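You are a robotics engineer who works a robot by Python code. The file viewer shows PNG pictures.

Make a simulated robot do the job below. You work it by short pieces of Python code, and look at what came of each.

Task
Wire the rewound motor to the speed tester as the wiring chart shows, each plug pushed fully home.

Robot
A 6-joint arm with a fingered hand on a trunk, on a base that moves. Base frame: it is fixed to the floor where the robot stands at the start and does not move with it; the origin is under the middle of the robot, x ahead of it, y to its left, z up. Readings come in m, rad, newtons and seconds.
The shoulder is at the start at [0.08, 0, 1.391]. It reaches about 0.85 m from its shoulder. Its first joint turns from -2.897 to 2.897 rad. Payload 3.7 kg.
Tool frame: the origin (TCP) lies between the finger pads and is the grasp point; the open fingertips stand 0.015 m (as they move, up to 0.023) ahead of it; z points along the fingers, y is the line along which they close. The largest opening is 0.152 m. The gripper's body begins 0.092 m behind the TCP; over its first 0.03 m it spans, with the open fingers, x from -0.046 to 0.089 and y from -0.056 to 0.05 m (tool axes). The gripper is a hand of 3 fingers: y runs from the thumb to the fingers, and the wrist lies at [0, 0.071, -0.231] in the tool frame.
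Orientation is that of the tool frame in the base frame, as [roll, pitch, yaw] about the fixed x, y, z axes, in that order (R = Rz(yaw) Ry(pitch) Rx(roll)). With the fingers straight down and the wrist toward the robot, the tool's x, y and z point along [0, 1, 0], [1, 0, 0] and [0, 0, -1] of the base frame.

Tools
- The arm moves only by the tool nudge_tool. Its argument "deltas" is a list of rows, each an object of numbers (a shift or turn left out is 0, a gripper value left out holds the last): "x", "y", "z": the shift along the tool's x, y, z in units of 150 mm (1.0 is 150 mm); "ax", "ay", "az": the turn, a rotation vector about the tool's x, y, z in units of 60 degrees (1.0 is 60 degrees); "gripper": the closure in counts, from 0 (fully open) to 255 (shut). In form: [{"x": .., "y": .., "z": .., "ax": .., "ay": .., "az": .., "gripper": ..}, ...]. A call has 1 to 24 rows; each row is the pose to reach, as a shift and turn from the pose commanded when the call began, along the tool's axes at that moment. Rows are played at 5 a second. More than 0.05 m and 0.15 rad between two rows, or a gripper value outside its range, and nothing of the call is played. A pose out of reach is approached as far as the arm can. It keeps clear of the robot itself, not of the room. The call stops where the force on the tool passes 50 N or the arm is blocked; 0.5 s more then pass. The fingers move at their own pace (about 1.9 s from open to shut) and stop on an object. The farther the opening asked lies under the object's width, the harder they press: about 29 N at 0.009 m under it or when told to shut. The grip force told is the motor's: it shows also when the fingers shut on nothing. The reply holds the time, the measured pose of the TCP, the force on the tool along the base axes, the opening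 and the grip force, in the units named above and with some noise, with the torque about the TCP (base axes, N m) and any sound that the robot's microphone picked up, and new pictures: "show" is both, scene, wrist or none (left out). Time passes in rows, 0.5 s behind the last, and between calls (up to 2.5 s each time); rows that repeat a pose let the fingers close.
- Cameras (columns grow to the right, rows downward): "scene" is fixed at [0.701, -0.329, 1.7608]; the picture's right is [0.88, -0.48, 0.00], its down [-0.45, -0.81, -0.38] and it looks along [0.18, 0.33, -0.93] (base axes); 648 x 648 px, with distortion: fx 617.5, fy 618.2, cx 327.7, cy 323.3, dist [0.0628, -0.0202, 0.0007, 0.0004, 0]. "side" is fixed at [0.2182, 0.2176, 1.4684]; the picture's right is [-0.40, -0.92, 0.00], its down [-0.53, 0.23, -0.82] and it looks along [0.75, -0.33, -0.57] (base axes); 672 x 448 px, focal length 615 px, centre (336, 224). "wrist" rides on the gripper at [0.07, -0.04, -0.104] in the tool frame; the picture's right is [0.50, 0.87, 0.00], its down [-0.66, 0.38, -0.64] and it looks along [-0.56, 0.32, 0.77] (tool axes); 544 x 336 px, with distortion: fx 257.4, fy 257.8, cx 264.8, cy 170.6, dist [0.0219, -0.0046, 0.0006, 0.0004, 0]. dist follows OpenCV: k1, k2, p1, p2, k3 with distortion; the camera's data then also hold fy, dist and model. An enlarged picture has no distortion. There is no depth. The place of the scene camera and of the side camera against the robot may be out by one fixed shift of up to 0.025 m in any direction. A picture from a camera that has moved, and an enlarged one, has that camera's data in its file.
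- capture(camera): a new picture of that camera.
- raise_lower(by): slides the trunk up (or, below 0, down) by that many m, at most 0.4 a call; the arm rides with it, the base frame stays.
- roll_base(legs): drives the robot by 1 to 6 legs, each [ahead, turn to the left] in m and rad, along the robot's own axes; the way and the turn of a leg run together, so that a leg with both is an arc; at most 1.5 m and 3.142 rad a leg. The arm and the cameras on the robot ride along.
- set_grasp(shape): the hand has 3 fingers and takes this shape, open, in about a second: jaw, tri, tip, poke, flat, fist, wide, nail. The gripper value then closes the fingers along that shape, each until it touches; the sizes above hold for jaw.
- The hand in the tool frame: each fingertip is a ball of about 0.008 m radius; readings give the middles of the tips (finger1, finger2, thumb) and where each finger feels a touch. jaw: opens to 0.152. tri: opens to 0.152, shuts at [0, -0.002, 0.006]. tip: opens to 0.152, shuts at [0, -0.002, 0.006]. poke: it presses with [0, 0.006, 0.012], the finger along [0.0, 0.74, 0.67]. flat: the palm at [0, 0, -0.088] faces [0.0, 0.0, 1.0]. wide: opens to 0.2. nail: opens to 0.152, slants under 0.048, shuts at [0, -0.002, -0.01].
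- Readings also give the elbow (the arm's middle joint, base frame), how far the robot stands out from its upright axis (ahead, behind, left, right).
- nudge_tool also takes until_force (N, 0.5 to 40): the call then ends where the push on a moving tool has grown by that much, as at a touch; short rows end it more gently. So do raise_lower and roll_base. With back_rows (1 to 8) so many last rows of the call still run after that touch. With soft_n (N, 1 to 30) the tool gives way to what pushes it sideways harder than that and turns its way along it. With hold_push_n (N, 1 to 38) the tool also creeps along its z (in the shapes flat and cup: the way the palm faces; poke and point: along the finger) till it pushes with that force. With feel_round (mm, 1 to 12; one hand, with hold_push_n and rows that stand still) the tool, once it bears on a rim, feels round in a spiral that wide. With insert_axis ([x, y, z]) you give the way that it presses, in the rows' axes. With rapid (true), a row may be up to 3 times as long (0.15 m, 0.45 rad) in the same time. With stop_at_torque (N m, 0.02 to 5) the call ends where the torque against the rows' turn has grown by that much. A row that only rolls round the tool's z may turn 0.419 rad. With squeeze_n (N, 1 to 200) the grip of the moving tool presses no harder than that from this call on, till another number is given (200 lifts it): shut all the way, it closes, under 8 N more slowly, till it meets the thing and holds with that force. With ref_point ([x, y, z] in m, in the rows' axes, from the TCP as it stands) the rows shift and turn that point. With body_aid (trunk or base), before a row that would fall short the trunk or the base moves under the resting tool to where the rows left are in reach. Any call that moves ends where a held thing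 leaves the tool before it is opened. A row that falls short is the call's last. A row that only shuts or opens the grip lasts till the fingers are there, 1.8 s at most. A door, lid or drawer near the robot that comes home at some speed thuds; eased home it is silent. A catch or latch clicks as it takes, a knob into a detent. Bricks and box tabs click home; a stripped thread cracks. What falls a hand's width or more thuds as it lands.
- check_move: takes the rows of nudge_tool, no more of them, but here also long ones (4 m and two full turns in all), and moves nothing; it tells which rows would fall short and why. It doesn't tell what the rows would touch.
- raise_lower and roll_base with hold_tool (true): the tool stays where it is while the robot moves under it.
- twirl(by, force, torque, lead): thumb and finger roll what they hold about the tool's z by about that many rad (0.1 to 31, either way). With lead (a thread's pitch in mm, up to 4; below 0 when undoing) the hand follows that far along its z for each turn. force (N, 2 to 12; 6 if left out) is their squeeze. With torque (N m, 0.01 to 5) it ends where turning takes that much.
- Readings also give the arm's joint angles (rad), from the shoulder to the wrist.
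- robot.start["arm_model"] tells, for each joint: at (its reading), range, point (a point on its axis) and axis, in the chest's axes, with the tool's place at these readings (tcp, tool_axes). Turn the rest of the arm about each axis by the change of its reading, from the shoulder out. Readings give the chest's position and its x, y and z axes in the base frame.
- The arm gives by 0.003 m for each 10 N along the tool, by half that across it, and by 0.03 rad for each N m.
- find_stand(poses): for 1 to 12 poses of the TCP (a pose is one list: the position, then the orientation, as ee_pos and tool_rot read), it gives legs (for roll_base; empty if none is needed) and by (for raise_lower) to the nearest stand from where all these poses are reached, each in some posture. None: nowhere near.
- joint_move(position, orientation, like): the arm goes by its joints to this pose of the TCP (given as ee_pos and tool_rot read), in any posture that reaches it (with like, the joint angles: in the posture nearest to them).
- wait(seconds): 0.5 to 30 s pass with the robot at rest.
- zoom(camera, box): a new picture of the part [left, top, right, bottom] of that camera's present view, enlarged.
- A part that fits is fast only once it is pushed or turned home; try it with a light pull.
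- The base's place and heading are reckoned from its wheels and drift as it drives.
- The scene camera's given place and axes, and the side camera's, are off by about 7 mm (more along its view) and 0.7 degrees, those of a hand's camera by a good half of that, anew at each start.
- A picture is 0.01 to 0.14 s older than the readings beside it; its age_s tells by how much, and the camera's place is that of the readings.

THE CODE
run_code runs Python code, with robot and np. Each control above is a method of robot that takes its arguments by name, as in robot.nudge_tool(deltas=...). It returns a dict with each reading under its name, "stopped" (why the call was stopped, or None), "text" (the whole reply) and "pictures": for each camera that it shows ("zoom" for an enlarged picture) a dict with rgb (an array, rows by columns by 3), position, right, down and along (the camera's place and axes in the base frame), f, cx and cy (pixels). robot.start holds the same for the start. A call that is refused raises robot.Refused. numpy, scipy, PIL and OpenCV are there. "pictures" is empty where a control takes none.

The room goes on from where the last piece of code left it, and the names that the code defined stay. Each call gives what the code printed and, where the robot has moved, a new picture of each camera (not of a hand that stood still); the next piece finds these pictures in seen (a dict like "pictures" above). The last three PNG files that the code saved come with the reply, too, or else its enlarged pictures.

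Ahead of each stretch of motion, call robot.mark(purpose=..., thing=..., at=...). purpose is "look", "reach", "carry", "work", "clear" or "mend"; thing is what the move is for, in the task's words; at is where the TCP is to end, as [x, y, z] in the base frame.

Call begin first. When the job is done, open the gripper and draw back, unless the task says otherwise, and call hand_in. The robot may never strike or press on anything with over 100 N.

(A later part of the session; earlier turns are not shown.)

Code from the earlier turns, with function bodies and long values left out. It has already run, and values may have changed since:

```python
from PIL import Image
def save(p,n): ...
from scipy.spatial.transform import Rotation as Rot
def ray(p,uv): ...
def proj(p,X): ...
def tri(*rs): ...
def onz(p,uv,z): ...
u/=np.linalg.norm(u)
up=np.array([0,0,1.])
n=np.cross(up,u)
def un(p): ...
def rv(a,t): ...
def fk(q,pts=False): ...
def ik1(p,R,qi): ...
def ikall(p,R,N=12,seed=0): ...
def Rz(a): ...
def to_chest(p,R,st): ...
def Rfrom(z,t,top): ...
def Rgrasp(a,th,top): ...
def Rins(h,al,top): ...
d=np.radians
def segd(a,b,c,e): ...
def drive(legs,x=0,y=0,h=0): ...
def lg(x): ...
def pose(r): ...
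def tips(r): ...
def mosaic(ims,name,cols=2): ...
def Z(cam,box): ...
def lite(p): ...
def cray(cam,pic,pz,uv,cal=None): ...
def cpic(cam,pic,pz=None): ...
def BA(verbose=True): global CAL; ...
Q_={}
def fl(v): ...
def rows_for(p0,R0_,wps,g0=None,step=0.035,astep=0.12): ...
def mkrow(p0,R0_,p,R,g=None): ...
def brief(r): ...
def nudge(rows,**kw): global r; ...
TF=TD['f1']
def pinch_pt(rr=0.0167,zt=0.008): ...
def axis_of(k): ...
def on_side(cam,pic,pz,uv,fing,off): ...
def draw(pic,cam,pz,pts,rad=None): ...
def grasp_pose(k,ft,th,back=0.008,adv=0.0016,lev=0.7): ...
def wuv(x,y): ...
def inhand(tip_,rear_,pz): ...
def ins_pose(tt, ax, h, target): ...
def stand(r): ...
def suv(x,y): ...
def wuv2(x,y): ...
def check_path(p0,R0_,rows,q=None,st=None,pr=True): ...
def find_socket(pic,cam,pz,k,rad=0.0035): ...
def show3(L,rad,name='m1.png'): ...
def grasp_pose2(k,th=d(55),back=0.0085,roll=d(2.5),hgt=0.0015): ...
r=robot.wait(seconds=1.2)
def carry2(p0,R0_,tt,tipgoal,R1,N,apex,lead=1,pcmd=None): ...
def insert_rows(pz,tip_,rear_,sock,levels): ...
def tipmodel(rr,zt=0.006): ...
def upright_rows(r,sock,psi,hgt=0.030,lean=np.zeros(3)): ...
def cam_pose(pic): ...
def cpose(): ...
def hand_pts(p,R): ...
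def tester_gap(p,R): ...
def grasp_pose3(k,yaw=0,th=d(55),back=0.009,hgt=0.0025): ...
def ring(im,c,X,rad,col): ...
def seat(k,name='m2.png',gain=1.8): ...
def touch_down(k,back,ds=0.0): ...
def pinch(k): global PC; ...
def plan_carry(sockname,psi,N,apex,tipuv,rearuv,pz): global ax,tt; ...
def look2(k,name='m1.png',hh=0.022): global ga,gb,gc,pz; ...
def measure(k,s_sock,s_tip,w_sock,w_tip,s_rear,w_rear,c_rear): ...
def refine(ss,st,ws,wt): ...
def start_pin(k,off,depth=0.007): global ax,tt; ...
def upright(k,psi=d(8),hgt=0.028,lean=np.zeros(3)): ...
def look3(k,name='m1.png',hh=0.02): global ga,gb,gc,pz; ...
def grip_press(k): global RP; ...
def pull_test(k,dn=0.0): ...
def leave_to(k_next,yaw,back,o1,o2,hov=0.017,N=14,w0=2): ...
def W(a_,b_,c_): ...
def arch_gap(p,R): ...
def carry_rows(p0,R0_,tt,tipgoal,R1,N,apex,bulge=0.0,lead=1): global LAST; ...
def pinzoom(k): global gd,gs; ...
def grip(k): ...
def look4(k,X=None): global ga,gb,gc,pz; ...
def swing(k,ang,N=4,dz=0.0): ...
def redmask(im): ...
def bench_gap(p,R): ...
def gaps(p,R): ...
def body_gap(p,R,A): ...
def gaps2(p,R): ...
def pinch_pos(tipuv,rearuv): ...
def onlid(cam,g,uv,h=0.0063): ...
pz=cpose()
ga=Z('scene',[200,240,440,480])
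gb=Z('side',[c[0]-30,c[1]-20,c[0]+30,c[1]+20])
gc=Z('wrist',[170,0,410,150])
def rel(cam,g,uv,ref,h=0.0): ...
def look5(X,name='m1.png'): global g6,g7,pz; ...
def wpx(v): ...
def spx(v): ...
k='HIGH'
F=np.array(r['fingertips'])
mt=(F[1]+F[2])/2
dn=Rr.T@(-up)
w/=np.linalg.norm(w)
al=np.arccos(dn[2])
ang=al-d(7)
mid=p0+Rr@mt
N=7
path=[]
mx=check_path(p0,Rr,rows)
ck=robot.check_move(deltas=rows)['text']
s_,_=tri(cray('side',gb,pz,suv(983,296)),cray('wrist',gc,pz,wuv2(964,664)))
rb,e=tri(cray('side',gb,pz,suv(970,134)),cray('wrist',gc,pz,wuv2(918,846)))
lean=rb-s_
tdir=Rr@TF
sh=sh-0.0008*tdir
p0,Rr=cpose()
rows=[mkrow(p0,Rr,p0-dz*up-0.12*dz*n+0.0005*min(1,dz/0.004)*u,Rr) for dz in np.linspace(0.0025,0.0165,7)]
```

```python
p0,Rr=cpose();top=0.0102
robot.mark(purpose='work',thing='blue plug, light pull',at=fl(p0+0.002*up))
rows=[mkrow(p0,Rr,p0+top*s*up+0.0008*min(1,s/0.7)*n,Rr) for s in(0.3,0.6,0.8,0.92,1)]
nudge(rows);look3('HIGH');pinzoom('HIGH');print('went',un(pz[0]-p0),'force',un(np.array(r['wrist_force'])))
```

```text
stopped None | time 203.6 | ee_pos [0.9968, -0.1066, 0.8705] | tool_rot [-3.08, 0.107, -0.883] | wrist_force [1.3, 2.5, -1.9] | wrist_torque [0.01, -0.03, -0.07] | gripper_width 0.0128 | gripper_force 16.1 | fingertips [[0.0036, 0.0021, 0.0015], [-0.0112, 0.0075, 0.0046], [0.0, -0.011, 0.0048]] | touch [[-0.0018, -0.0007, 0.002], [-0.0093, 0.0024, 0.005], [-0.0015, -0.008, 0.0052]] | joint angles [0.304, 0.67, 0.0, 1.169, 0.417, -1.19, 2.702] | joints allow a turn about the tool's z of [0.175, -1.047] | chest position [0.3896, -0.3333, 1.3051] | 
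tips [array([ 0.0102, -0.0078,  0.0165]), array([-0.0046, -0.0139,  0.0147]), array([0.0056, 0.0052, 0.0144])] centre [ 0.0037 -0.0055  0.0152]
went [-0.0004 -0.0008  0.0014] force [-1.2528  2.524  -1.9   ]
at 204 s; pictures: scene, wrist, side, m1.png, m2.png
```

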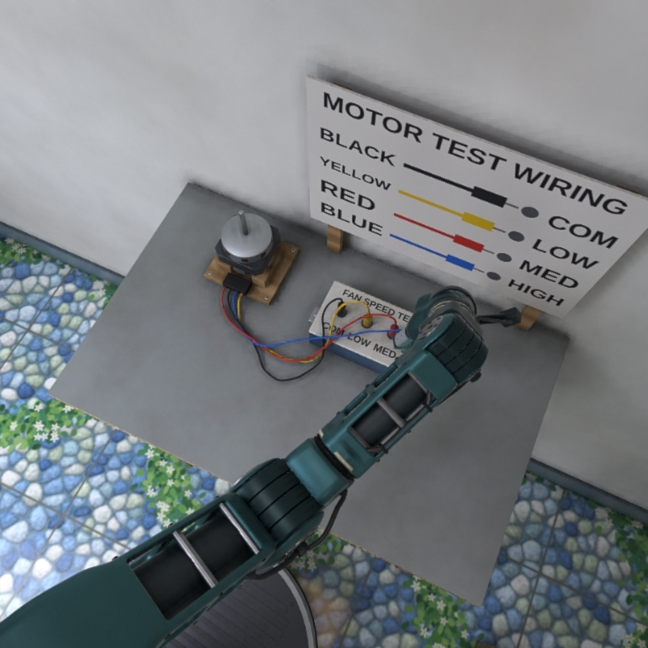

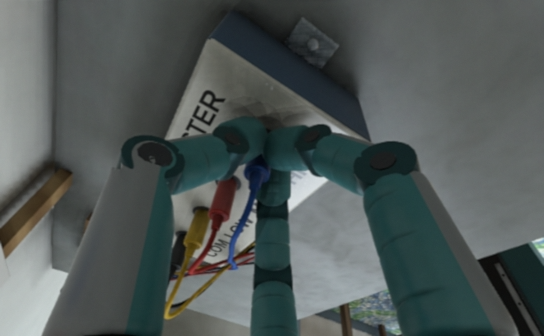

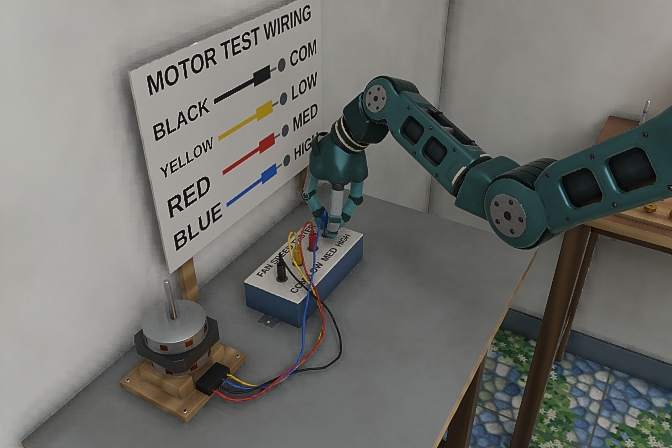

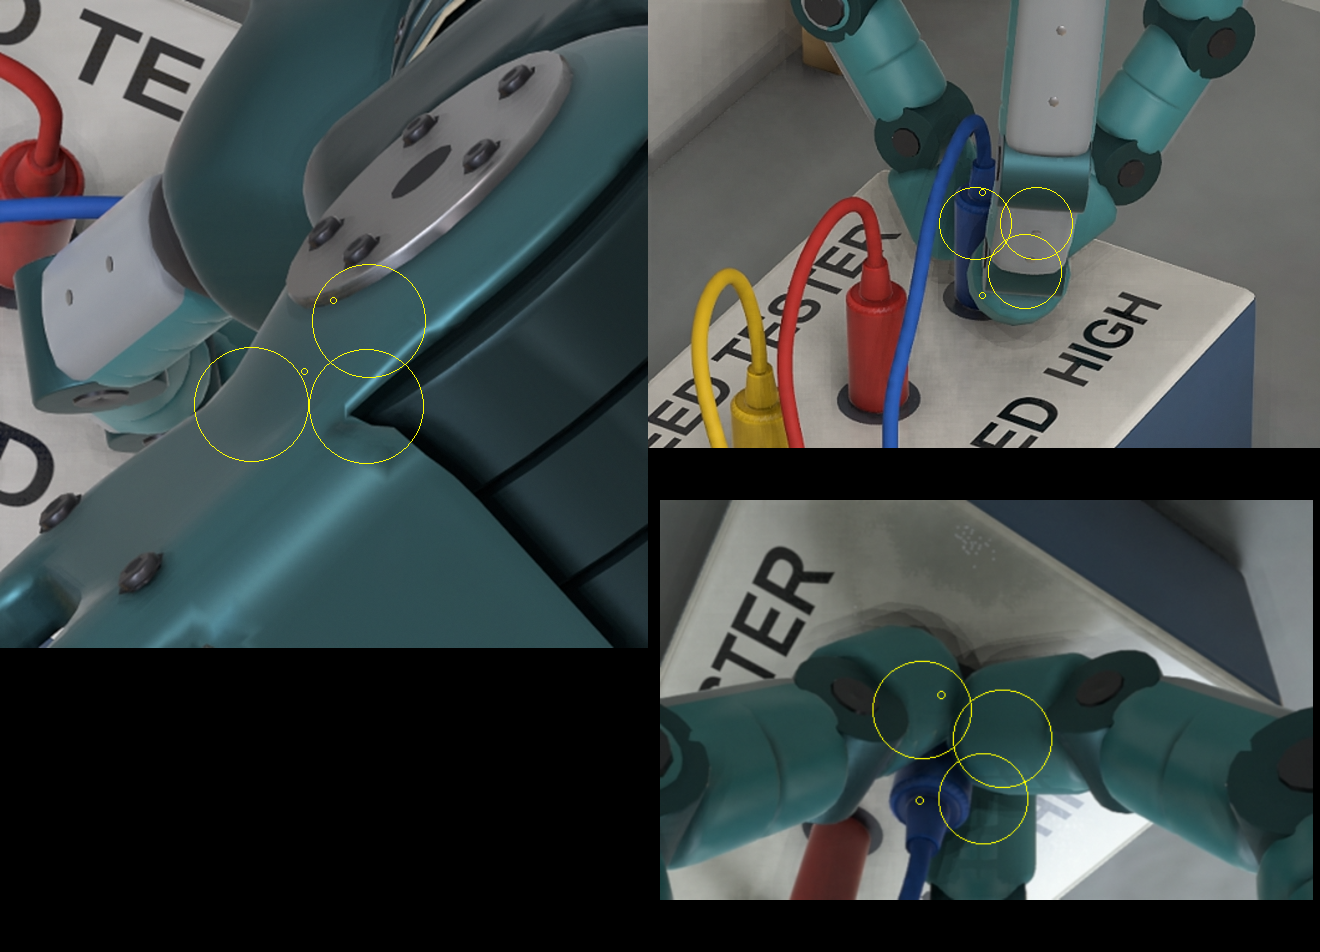

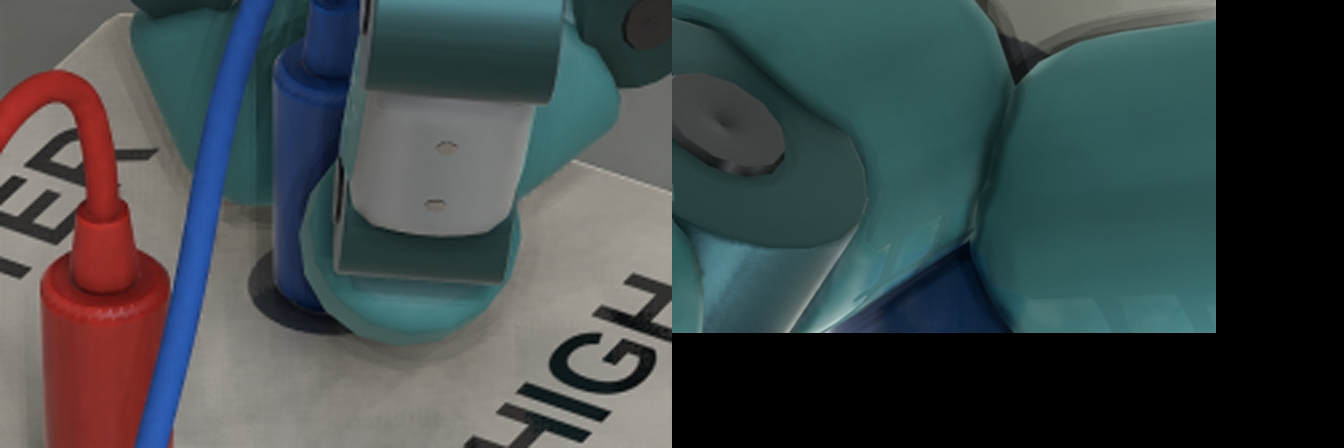

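```python
p0,Rr=cpose()
path=[(p0-0.001*up,215),(p0,202),(p0+W(0.002,0,0.009),200),(p0+W(0.010,-0.001,0.026),200),(p0+W(0.026,-0.005,0.048),200),(p0+W(0.045,-0.015,0.072),195),(p0+W(0.062,-0.032,0.098),170),(p0+W(0.076,-0.054,0.122),135),(p0+W(0.086,-0.078,0.142),100),(p0+W(0.092,-0.098,0.156),65),(p0+W(0.095,-0.110,0.163),30),(p0+W(0.096,-0.115,0.166),0)]
rows=[mkrow(p0,Rr,p,Rr,g) for p,g in path]
print([gaps2(p,Rr)[:2] for p,g in path]);mx=check_path(p0,Rr,rows);ck=robot.check_move(deltas=rows)['text'];print(ck)
assert mx<0.835 and 'every row is in reach' in ck
robot.mark(purpose='clear',thing='blue plug',at=fl(path[-1][0]))
nudge(rows)
ims=[]
for k in ('COM','LOW','MED','HIGH'):
    seat(k,'tmp.png');ims.append(np.array(Image.open('tmp.png')))
Image.fromarray(np.vstack(ims[:2])).save('m1.png');Image.fromarray(np.vstack(ims[2:])).save('m2.png')
la=Z('scene',[190,190,470,470]);lb=Z('side',[110,170,410,430]);mosaic([la['rgb'],lb['rgb']],'m3.png')
import os;os.remove('tmp.png')
```

```text
[[17, 23], [17, 23], [20, 25], [31, 34], [53, 56], [82, 85], [115, 117], [147, 148], [174, 176], [195, 196], [206, 207], [211, 212]]
0 [0.671  0.7419 0.8686] [ 0.3   0.67  0.    1.17  0.41 -1.19  2.7 ] 0.0 cam [0.7663 0.789  0.9835]
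3 [0.681  0.7409 0.8956] [ 0.32  0.69  0.    1.22  0.41 -1.27  2.72] 0.0 cam [0.7763 0.788  1.0105]
6 [0.733  0.7099 0.9676] [ 0.44  0.76  0.    1.38  0.47 -1.51  2.72] 0.0 cam [0.8283 0.757  1.0825]
9 [0.763  0.6439 1.0256] [ 0.57  0.76  0.    1.65  0.55 -1.79  2.76] 0.0 cam [0.8583 0.691  1.1405]
11 [0.767  0.6269 1.0356] [ 0.6   0.75  0.    1.71  0.58 -1.85  2.77] 0.0 cam [0.8623 0.674  1.1505]
max cam n 0.789
every row is in reach
fingertips at the last pose, as now bent (base frame): [[0.96, -0.255, 1.036], [0.947, -0.247, 1.033], [0.969, -0.243, 1.033]]
stopped None | time 206.5 | ee_pos [0.9603, -0.2505, 1.0373] | tool_rot [-3.078, 0.108, -0.882] | wrist_force [0.8, 0.0, 0.1] | wrist_torque [-0.01, 0.0, -0.03] | gripper_width 0.0993 | gripper_force 0.1 | fingertips [[0.0497, 0.0288, 0.0064], [-0.0502, 0.0293, 0.0053], [-0.0002, -0.0576, 0.007]] | joint angles [0.602, 0.761, 0.0, 1.695, 0.583, -1.847, 2.77] | joints allow a turn about the tool's z of [0.175, -0.524] | chest position [0.388, -0.333, 1.3051] |
at 207 s; pictures: scene, wrist, side, m1.png, m2.png, m3.png
```

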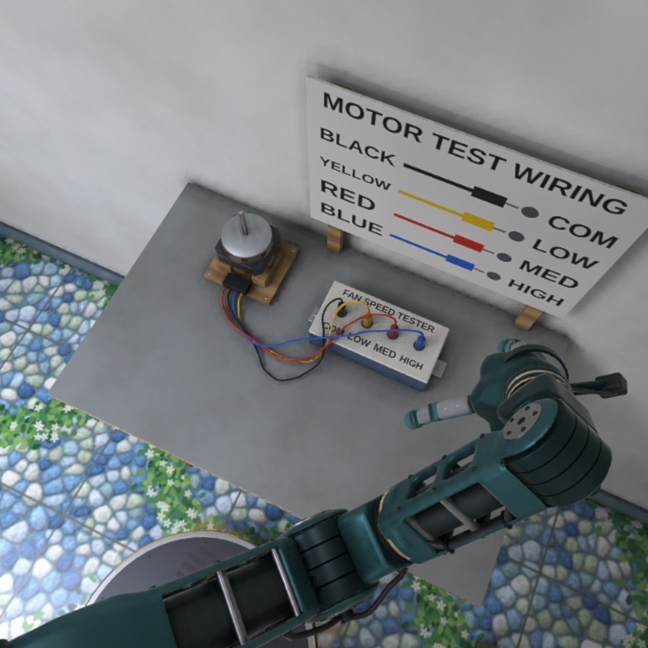

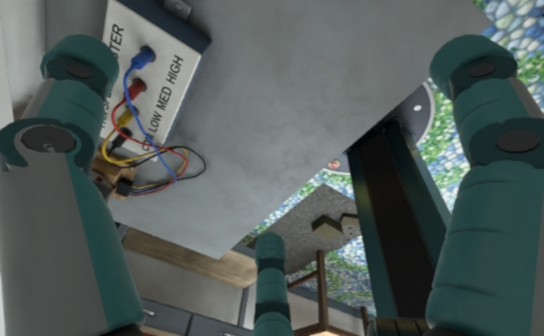

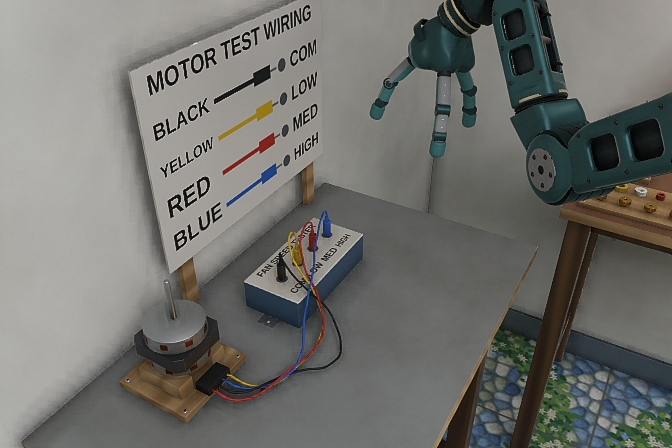

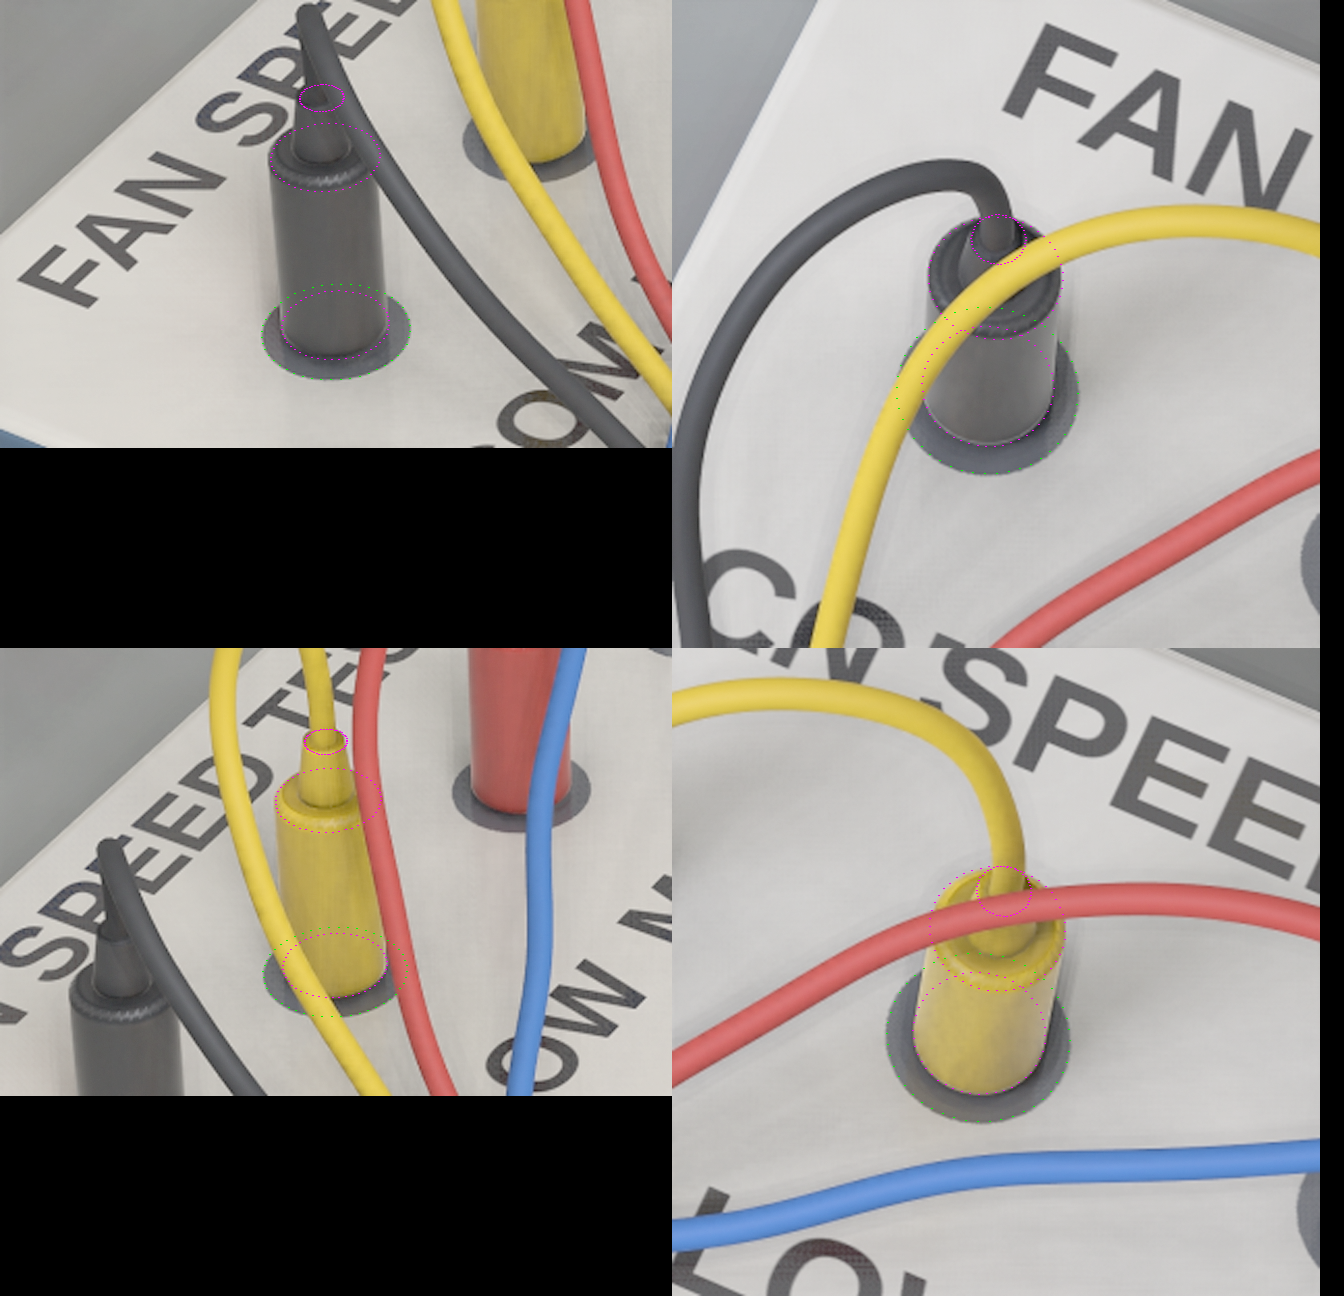

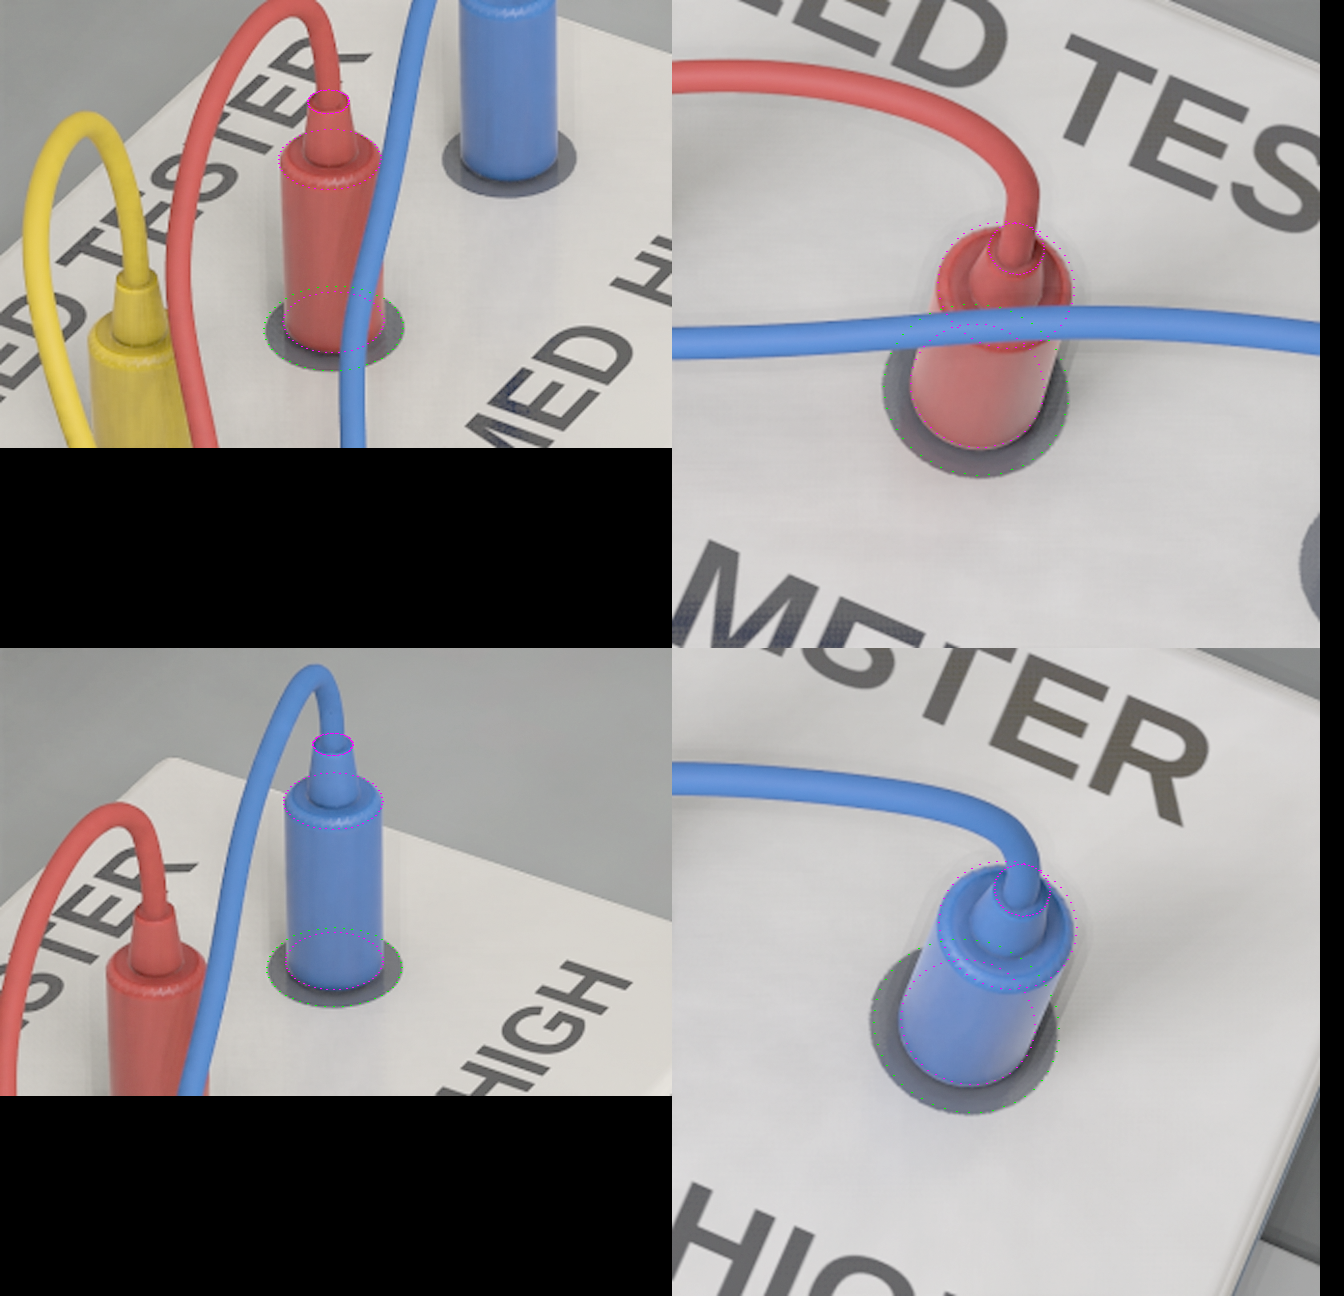

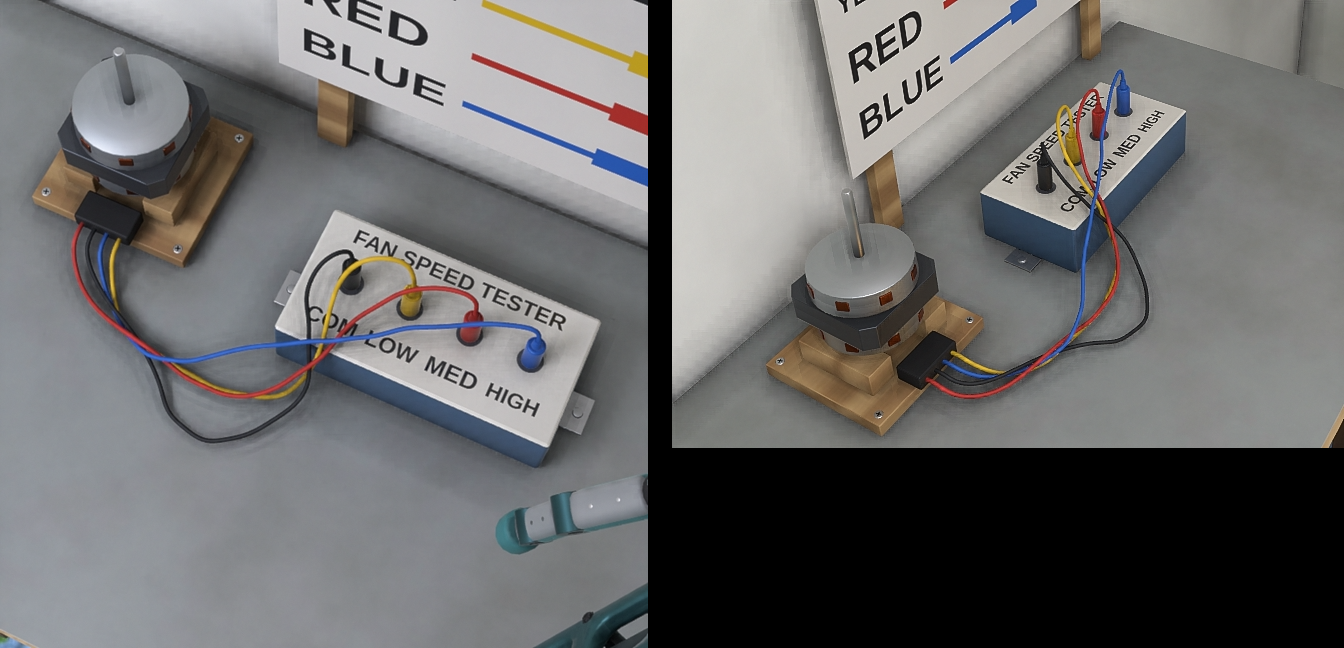

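Request:
hand_in()

```text
Handed in.
```

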